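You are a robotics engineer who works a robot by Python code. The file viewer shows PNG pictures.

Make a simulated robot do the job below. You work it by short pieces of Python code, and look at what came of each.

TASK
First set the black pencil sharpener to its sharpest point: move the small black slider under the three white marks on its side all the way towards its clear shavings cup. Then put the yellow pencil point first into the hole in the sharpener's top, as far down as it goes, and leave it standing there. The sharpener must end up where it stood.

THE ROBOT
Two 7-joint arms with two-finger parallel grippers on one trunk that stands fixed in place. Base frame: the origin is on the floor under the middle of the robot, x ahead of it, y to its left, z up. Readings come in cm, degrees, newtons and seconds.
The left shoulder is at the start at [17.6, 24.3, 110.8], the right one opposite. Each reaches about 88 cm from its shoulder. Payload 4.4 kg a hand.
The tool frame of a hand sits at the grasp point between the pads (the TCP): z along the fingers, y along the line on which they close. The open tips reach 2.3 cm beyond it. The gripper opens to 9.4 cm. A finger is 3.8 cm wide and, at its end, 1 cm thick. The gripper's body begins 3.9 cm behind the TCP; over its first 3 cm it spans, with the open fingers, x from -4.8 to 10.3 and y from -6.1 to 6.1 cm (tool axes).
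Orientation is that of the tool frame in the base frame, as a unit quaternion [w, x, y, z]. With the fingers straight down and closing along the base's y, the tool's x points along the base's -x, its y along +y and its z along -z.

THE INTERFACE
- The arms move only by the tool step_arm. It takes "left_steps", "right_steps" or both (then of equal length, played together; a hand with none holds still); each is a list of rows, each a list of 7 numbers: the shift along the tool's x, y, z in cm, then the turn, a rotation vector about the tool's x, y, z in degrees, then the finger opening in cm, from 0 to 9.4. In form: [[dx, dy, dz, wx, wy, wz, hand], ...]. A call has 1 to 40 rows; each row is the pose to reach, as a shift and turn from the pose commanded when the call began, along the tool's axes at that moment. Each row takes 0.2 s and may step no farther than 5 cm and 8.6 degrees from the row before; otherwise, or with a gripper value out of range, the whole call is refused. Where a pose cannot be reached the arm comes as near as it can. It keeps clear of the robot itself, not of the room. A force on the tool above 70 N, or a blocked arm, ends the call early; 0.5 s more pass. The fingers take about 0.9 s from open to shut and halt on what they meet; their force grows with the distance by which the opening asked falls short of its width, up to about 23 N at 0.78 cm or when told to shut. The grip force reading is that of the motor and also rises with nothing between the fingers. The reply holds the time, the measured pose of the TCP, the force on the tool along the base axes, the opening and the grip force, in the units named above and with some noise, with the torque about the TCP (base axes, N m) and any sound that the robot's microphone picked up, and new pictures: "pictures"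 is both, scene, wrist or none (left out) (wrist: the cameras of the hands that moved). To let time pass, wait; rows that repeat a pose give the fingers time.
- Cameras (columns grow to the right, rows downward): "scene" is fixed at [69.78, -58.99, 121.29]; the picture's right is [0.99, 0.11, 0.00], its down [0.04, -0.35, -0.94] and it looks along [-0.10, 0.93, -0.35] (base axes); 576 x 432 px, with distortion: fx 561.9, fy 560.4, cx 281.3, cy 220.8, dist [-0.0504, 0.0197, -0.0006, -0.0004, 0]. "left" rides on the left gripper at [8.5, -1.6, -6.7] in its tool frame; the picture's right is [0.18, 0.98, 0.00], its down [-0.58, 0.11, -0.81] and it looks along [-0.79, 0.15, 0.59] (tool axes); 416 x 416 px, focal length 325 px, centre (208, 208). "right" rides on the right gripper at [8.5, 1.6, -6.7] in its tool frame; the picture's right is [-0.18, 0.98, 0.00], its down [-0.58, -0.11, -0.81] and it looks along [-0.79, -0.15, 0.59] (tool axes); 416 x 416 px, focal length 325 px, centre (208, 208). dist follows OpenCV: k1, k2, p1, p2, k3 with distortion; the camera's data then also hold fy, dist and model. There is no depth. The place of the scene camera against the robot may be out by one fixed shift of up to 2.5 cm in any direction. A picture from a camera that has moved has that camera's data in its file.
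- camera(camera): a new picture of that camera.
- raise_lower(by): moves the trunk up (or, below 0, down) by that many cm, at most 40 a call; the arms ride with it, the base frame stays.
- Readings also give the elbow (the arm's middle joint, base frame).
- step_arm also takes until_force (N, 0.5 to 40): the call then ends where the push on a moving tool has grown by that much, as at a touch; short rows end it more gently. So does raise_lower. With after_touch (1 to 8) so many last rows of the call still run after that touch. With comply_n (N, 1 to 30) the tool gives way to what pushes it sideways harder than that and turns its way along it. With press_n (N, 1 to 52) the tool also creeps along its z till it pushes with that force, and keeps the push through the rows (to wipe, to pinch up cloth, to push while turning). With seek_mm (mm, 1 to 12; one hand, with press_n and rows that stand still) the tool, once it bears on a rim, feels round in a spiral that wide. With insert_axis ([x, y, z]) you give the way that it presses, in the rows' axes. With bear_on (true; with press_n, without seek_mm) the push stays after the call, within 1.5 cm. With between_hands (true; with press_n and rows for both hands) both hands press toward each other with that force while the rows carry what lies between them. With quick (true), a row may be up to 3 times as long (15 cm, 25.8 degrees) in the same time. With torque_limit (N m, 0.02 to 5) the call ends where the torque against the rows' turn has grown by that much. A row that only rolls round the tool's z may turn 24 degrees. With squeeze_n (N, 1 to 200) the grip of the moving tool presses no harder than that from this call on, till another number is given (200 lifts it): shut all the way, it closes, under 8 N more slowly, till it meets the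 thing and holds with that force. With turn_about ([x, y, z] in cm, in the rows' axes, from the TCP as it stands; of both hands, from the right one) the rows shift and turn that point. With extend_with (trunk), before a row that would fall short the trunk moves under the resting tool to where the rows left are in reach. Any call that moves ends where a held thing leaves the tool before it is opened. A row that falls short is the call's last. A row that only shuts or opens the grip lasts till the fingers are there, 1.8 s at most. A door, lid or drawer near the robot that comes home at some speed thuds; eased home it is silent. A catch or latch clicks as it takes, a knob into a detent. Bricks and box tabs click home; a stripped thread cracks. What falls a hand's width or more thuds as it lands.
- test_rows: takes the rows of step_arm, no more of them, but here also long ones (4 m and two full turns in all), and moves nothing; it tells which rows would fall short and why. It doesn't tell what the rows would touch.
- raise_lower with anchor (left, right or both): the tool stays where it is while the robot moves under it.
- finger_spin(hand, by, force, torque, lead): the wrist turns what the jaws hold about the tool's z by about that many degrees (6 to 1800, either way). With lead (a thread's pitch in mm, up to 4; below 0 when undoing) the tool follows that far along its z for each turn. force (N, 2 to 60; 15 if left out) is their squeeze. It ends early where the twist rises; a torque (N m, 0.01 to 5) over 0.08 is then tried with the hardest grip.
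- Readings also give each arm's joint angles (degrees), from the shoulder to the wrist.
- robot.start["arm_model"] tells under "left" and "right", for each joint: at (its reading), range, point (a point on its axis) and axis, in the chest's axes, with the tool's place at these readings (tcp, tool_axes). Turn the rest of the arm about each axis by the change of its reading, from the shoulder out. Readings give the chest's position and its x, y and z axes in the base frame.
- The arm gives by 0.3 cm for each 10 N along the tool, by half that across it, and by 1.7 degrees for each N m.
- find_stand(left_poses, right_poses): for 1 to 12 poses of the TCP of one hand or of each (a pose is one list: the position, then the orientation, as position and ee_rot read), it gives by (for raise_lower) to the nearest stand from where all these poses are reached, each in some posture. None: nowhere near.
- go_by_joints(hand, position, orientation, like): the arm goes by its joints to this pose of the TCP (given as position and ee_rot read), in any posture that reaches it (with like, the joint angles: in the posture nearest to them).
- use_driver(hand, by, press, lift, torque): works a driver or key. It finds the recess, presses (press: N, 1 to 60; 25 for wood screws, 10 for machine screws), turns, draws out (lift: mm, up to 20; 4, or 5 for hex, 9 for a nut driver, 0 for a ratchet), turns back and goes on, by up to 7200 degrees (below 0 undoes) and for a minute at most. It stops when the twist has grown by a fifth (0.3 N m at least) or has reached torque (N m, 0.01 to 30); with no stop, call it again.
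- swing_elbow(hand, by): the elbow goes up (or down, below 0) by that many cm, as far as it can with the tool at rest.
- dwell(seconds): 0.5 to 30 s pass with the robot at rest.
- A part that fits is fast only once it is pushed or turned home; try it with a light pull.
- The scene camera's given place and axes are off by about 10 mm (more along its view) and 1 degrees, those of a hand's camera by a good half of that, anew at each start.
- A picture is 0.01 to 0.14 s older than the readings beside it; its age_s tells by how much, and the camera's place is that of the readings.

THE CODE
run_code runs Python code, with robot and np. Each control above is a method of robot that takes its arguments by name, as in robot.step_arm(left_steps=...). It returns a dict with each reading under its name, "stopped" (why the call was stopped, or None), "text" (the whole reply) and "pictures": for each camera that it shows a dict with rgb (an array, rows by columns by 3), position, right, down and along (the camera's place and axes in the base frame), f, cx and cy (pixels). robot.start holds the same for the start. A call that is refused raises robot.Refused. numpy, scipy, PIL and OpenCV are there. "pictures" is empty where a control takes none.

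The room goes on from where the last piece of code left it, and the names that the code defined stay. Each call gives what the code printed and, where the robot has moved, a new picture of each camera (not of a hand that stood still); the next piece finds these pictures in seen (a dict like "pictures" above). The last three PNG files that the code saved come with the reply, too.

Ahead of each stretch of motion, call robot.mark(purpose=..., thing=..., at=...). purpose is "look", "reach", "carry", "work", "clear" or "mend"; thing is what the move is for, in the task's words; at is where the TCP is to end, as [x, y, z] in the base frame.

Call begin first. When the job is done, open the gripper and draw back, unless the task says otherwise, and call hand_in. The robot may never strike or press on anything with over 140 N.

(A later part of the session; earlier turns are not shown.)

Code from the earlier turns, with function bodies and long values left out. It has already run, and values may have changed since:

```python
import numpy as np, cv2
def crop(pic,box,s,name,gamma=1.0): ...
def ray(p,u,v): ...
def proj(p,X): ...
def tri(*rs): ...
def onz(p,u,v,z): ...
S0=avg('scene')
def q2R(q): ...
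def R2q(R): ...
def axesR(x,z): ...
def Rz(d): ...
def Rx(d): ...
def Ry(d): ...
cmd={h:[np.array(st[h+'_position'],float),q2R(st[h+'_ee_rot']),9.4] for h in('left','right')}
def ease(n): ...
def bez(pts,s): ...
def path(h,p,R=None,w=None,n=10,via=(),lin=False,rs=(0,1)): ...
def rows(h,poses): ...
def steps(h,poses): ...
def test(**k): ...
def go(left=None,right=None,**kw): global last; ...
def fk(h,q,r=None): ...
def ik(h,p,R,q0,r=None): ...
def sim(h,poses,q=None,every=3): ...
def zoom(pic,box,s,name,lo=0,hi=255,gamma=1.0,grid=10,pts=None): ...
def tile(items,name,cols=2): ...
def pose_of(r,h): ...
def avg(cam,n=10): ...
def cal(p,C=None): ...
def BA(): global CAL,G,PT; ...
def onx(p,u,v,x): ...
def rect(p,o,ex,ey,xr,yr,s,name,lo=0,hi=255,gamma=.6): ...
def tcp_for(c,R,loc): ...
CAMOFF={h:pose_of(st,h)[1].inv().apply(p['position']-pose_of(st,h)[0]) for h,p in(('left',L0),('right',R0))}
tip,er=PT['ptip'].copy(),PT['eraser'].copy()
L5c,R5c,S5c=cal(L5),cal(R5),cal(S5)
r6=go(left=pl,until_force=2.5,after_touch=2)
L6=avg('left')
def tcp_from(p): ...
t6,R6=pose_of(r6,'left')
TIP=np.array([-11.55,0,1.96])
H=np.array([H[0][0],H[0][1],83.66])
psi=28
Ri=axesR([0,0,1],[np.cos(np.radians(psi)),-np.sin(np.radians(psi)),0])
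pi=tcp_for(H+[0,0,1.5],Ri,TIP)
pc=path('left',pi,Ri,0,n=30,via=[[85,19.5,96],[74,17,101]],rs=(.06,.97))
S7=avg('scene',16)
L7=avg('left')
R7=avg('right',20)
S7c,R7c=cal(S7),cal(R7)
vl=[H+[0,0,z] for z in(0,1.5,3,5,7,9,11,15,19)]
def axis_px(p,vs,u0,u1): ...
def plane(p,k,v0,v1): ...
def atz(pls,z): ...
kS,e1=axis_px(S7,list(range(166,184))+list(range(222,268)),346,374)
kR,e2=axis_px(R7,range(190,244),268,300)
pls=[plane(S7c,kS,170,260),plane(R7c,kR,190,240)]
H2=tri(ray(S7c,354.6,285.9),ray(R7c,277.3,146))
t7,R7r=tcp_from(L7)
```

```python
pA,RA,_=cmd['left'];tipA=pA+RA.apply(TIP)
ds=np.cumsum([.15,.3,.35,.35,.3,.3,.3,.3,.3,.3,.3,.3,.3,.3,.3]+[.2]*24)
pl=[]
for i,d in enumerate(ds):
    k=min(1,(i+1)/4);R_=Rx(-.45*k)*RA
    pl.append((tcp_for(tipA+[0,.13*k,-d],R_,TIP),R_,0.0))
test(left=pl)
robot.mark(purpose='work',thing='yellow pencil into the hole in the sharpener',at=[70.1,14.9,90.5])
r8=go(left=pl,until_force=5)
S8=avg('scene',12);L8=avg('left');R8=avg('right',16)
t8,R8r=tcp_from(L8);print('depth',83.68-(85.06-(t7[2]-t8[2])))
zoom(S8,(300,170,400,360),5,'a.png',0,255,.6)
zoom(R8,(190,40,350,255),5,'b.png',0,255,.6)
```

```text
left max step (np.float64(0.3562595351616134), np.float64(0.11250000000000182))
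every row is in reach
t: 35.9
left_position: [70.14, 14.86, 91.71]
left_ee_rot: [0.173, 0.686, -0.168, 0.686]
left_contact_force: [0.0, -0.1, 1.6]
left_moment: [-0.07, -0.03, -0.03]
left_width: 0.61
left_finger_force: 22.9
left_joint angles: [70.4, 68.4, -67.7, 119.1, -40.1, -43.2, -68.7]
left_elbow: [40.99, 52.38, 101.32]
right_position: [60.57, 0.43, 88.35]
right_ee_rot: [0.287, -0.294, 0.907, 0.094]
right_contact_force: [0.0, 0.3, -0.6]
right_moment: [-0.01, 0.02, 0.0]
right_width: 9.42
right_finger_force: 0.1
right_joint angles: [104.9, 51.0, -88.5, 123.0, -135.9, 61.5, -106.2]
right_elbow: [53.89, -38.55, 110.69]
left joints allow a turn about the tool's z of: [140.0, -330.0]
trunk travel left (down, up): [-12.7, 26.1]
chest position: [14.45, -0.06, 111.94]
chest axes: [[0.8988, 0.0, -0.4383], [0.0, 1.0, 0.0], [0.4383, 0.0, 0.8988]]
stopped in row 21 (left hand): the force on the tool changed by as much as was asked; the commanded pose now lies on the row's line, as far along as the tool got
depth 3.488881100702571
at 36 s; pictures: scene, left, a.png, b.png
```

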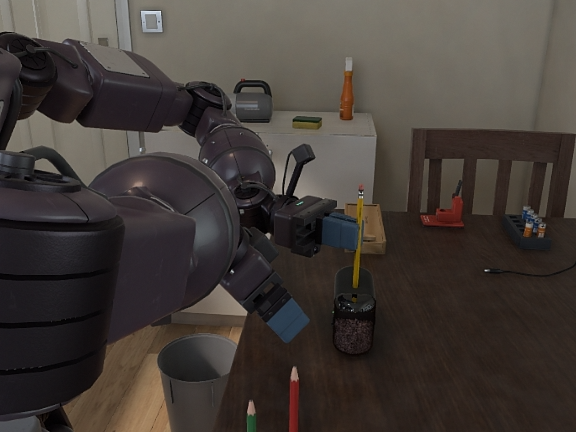

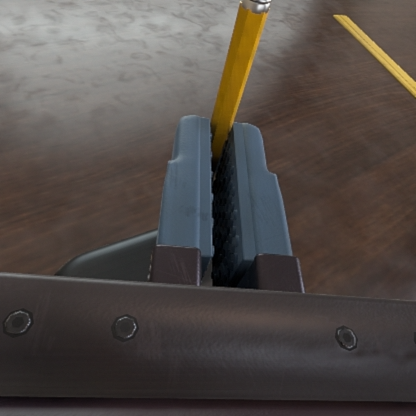

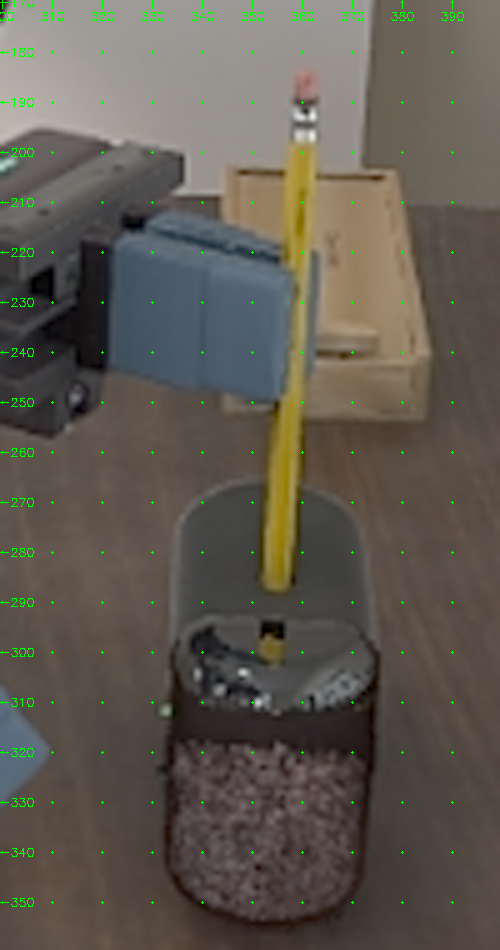

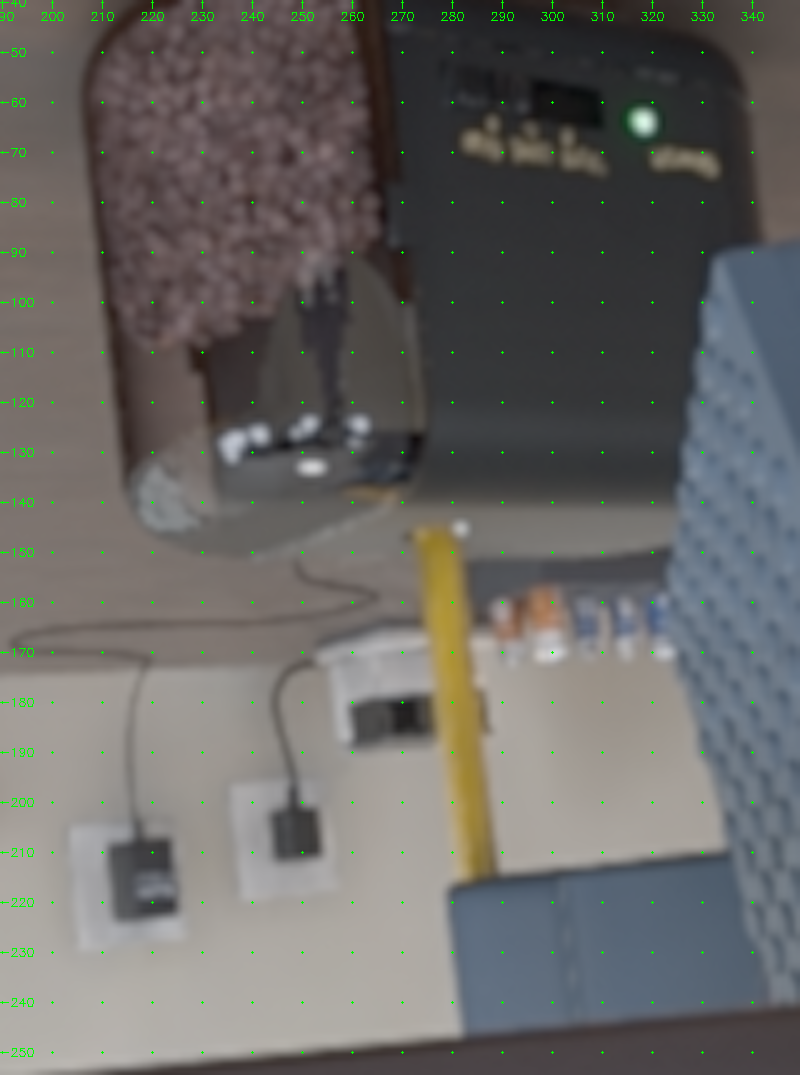

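```python
robot.mark(purpose='work',thing='yellow pencil, pressed home in the hole',at=[70.14,14.86,91.55])
r9=go(left=[(cmd['left'][0],cmd['left'][1],0.0)]*5,press_n=9,insert_axis=[-1,0,0])
S9=avg('scene',12);L9=avg('left');R9=avg('right',12)
print('sank',t8-tcp_from(L9)[0])
tile([(L7,(210,0,290,60),5),(L8,(210,0,290,60),5),(L9,(210,0,290,60),5),(S8,(340,175,380,205),10),(S9,(340,175,380,205),10)],'a.png',cols=3)
```

```text
t: 37.9
left_position: [70.14, 14.85, 91.68]
left_ee_rot: [0.172, 0.686, -0.168, 0.687]
left_contact_force: [-1.9, 0.7, 8.6]
left_mean force: [-0.91, 0.12, 8.37]
left_moment: [-0.06, 0.03, 0.0]
left_width: 0.61
left_finger_force: 22.9
left_joint angles: [70.2, 68.3, -67.6, 118.9, -40.4, -43.1, -68.6]
left_elbow: [41.27, 52.75, 101.19]
right_position: [60.52, 0.46, 88.3]
right_ee_rot: [0.287, -0.294, 0.907, 0.094]
right_contact_force: [0.4, -0.1, 0.6]
right_mean force: [0.07, 0.13, 0.14]
right_moment: [-0.02, 0.0, 0.0]
right_width: 9.42
right_finger_force: 0.2
right_joint angles: [104.8, 50.9, -88.5, 122.9, -135.9, 61.5, -106.2]
right_elbow: [53.83, -38.5, 110.62]
left joints allow a turn about the tool's z of: [140.0, -330.0]
trunk travel left (down, up): [-12.7, 26.1]
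chest position: [14.26, -0.01, 111.86]
chest axes: [[0.8993, 0.0, -0.4374], [0.0, 1.0, 0.0001], [0.4374, -0.0001, 0.8993]]
sank [ 0.09 -0.16  0.09]
at 38 s; pictures: scene, left, a.png
```

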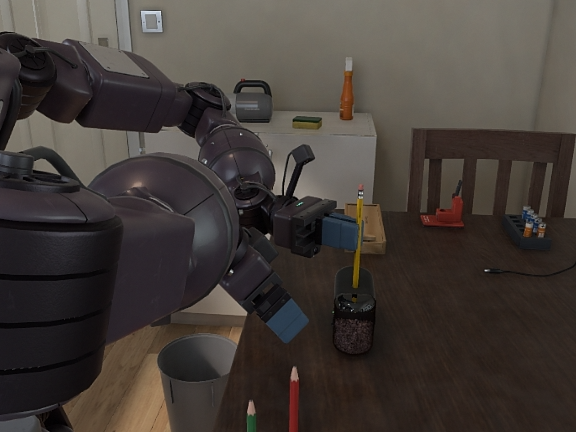

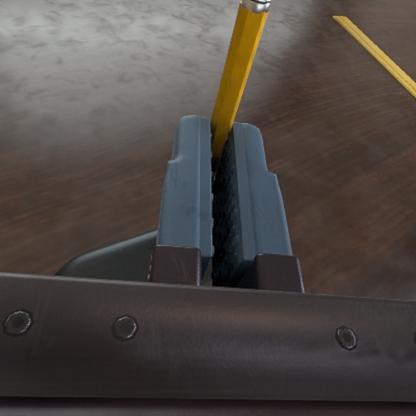

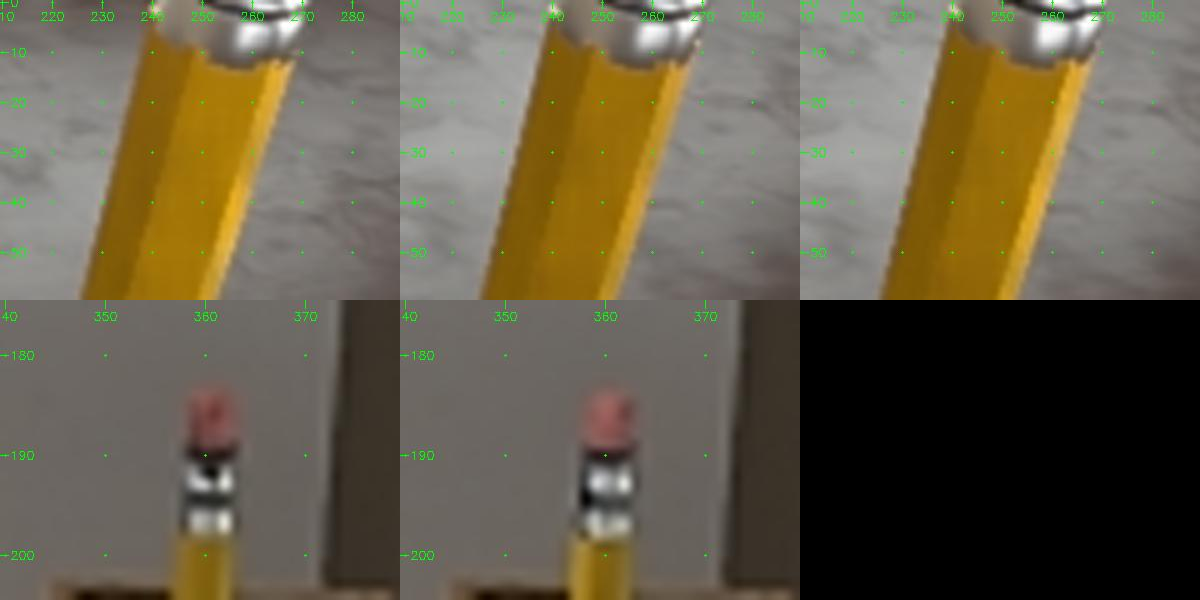

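```python
pA,RA,_=cmd['left']
pe=pA+RA.apply([0,0,-11])+[0,2,4]
pl=[(pA,RA,4.0)]+[(p,R,4.0) for p,R,w in path('left',pe,RA,4.0,n=9,via=[pA+RA.apply([0,0,-6])])]
test(left=pl)
robot.mark(purpose='clear',thing='yellow pencil',at=[float(x) for x in pe])
r10=go(left=pl)
S10=avg('scene',12);R10=avg('right',20)
tile([(S0,(315,175,395,365),5,dict(gamma=.6)),(S9,(315,175,395,365),5,dict(gamma=.6)),(S10,(315,175,395,365),5,dict(gamma=.6))],'a.png',cols=3)
rect(cal(R10),[69.0,0,0],[0,1,0],[0,0,1],(19,10),(80,75),110,'b.png',hi=70,gamma=.7)
```

```text
left max step (np.float64(2.107968070172507), np.float64(0.0))
every row is in reach
t: 41.6
left_position: [60.36, 22.06, 95.38]
left_ee_rot: [0.172, 0.687, -0.169, 0.686]
left_contact_force: [0.0, 0.7, 0.7]
left_moment: [0.02, -0.01, -0.01]
left_width: 4.04
left_finger_force: 0.1
left_joint angles: [59.5, 87.2, -63.1, 137.0, -45.9, -46.1, -61.6]
left_elbow: [32.63, 59.0, 108.42]
right_position: [60.54, 0.46, 88.27]
right_ee_rot: [0.287, -0.294, 0.907, 0.094]
right_contact_force: [0.8, -0.1, 0.3]
right_moment: [0.02, 0.01, -0.02]
right_width: 9.42
right_finger_force: 0.0
right_joint angles: [104.8, 51.0, -88.5, 123.0, -135.9, 61.5, -106.2]
right_elbow: [53.74, -38.29, 110.38]
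left joints allow a turn about the tool's z of: [120.0, -360.0]
trunk travel left (down, up): [-12.7, 26.2]
chest position: [14.42, -0.0, 111.95]
chest axes: [[0.8989, 0.0, -0.4382], [0.0, 1.0, 0.0], [0.4382, 0.0, 0.8989]]
at 42 s; pictures: scene, left, a.png, b.png
```

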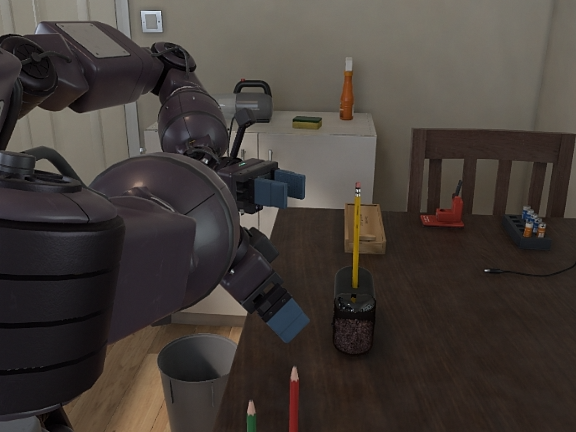

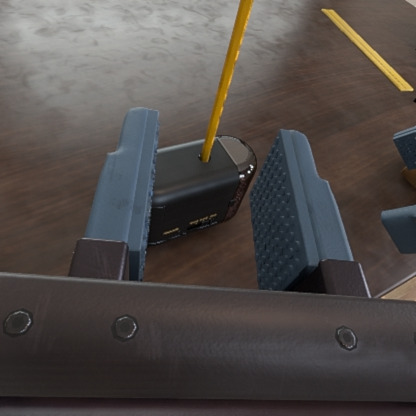

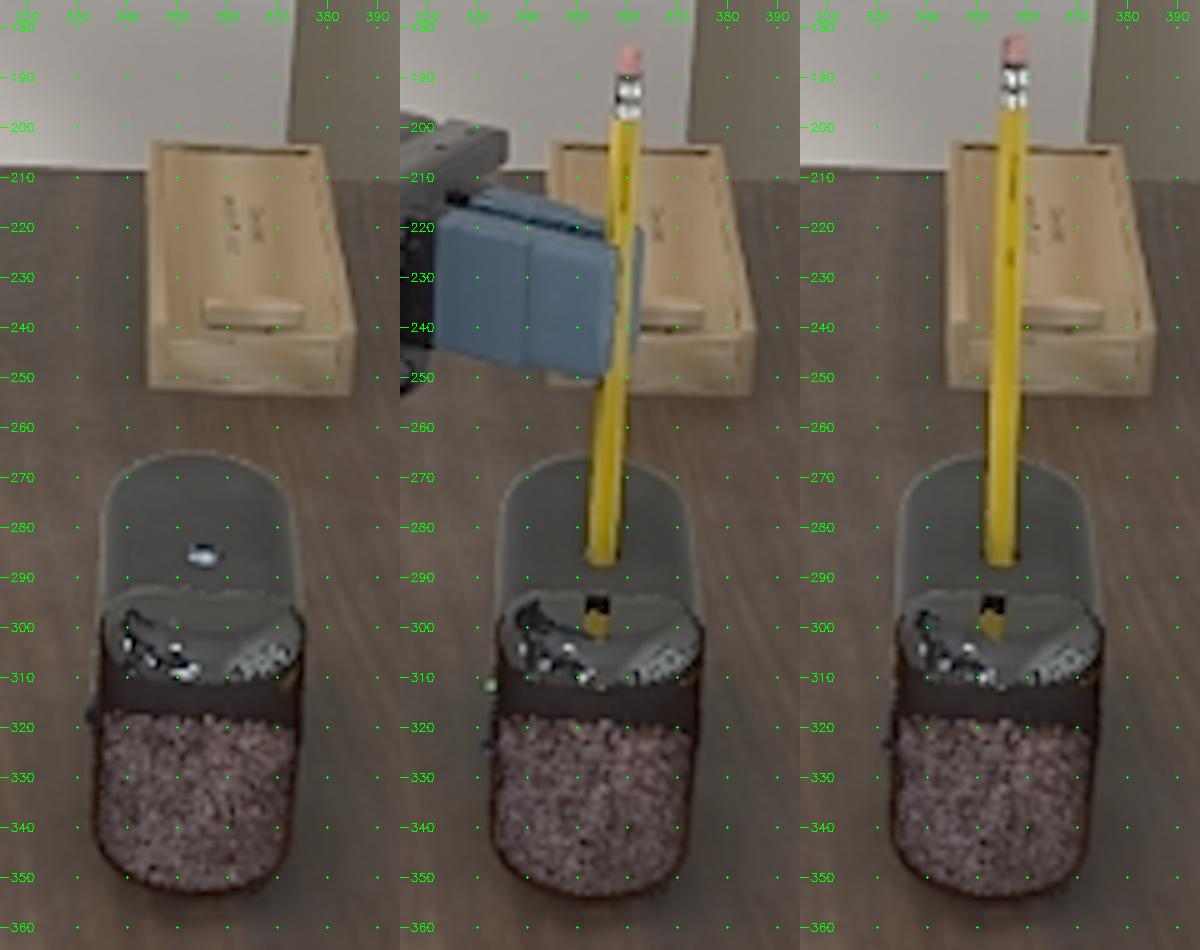

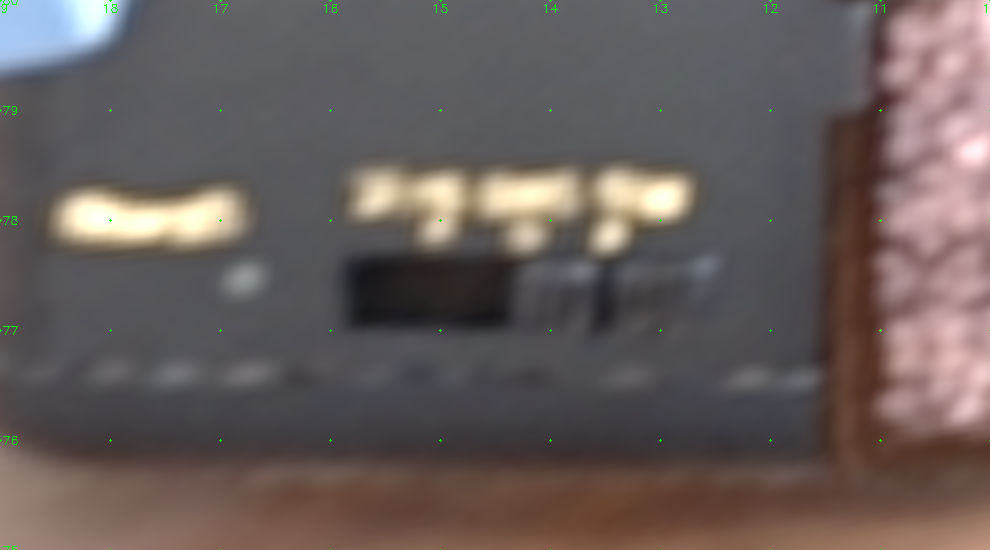

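```python
def state(S,R,vsS,vsR):
    Sc,Rc=cal(S),cal(R)
    kS,e1=axis_px(S,vsS,346,368);kR,e2=axis_px(R,vsR,266,304)
    pls=[plane(Sc,kS,200,280),plane(Rc,kR,150,240)]
    a,b=atz(pls,83.68),atz(pls,97)
    # lower edge of the ferrule
    vs=np.arange(191,206);y=np.array([(lambda c:(c[0]+c[1])/2-c[2])(S['rgb'][v,int(round(np.polyval(kS,v)))]) for v in vs])
    th=y[-4:].mean()/2;i=np.argmax(y>th);v=vs[i-1]+(th-y[i-1])/(y[i]-y[i-1])
    X=tri(ray(Sc,np.polyval(kS,v),v),(a,(b-a)/np.linalg.norm(b-a)))[0]
    print('axis',a,b,'lean',np.degrees(np.linalg.norm((b-a)[:2])/13.3).round(1),'ferrule edge',X,'length out',np.linalg.norm(X-a).round(2),round(e1,2),round(e2,2))
state(S9,R9,list(range(200,203))+list(range(256,283)),range(176,212))
state(S8,R8,list(range(200,203))+list(range(256,283)),range(176,212))
state(S10,R10,list(range(198,203))+list(range(256,283)),range(176,242))
tile([(R9,(240,40,340,255),4,dict(gamma=.6)),(R10,(240,40,340,255),4,dict(gamma=.6))],'a.png')
```

```text
axis [71.9  13.78 83.68] [71.8  13.59 97.  ] lean 0.9 ferrule edge [71.8  13.59 97.14] length out 13.46 0.18 0.09
axis [71.9  13.81 83.68] [71.86 13.65 97.  ] lean 0.7 ferrule edge [71.86 13.65 97.17] length out 13.49 0.18 0.05
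axis [71.83 13.71 83.68] [71.45 13.85 97.  ] lean 1.7 ferrule edge [71.44 13.85 97.37] length out 13.7 0.12 0.11
at 42 s; pictures: a.png
```

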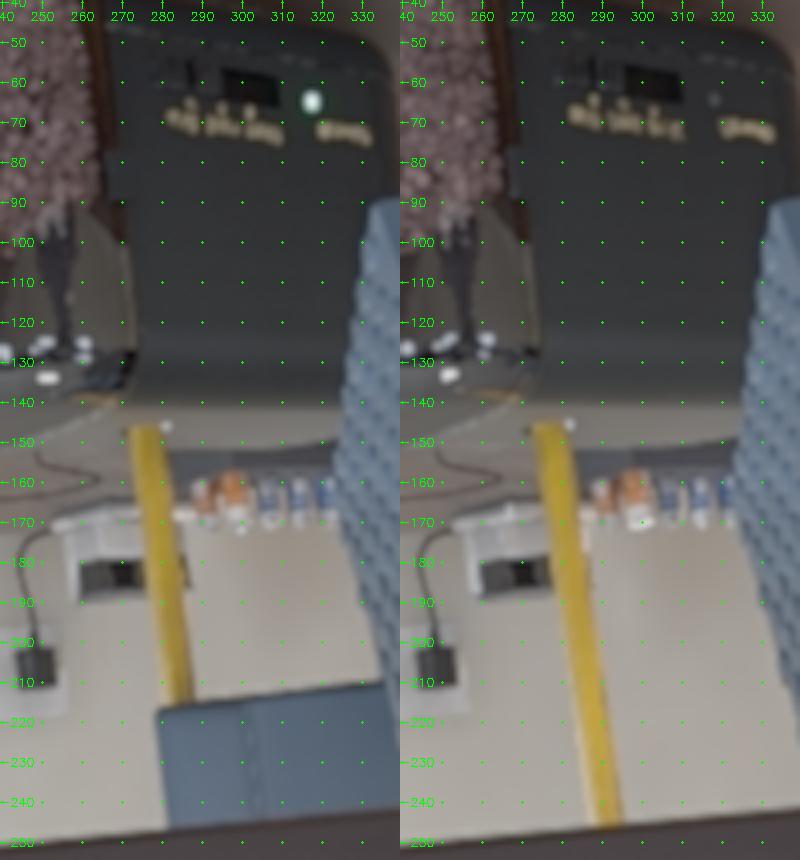

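Request:
hand_in()

```text
Handed in.
```

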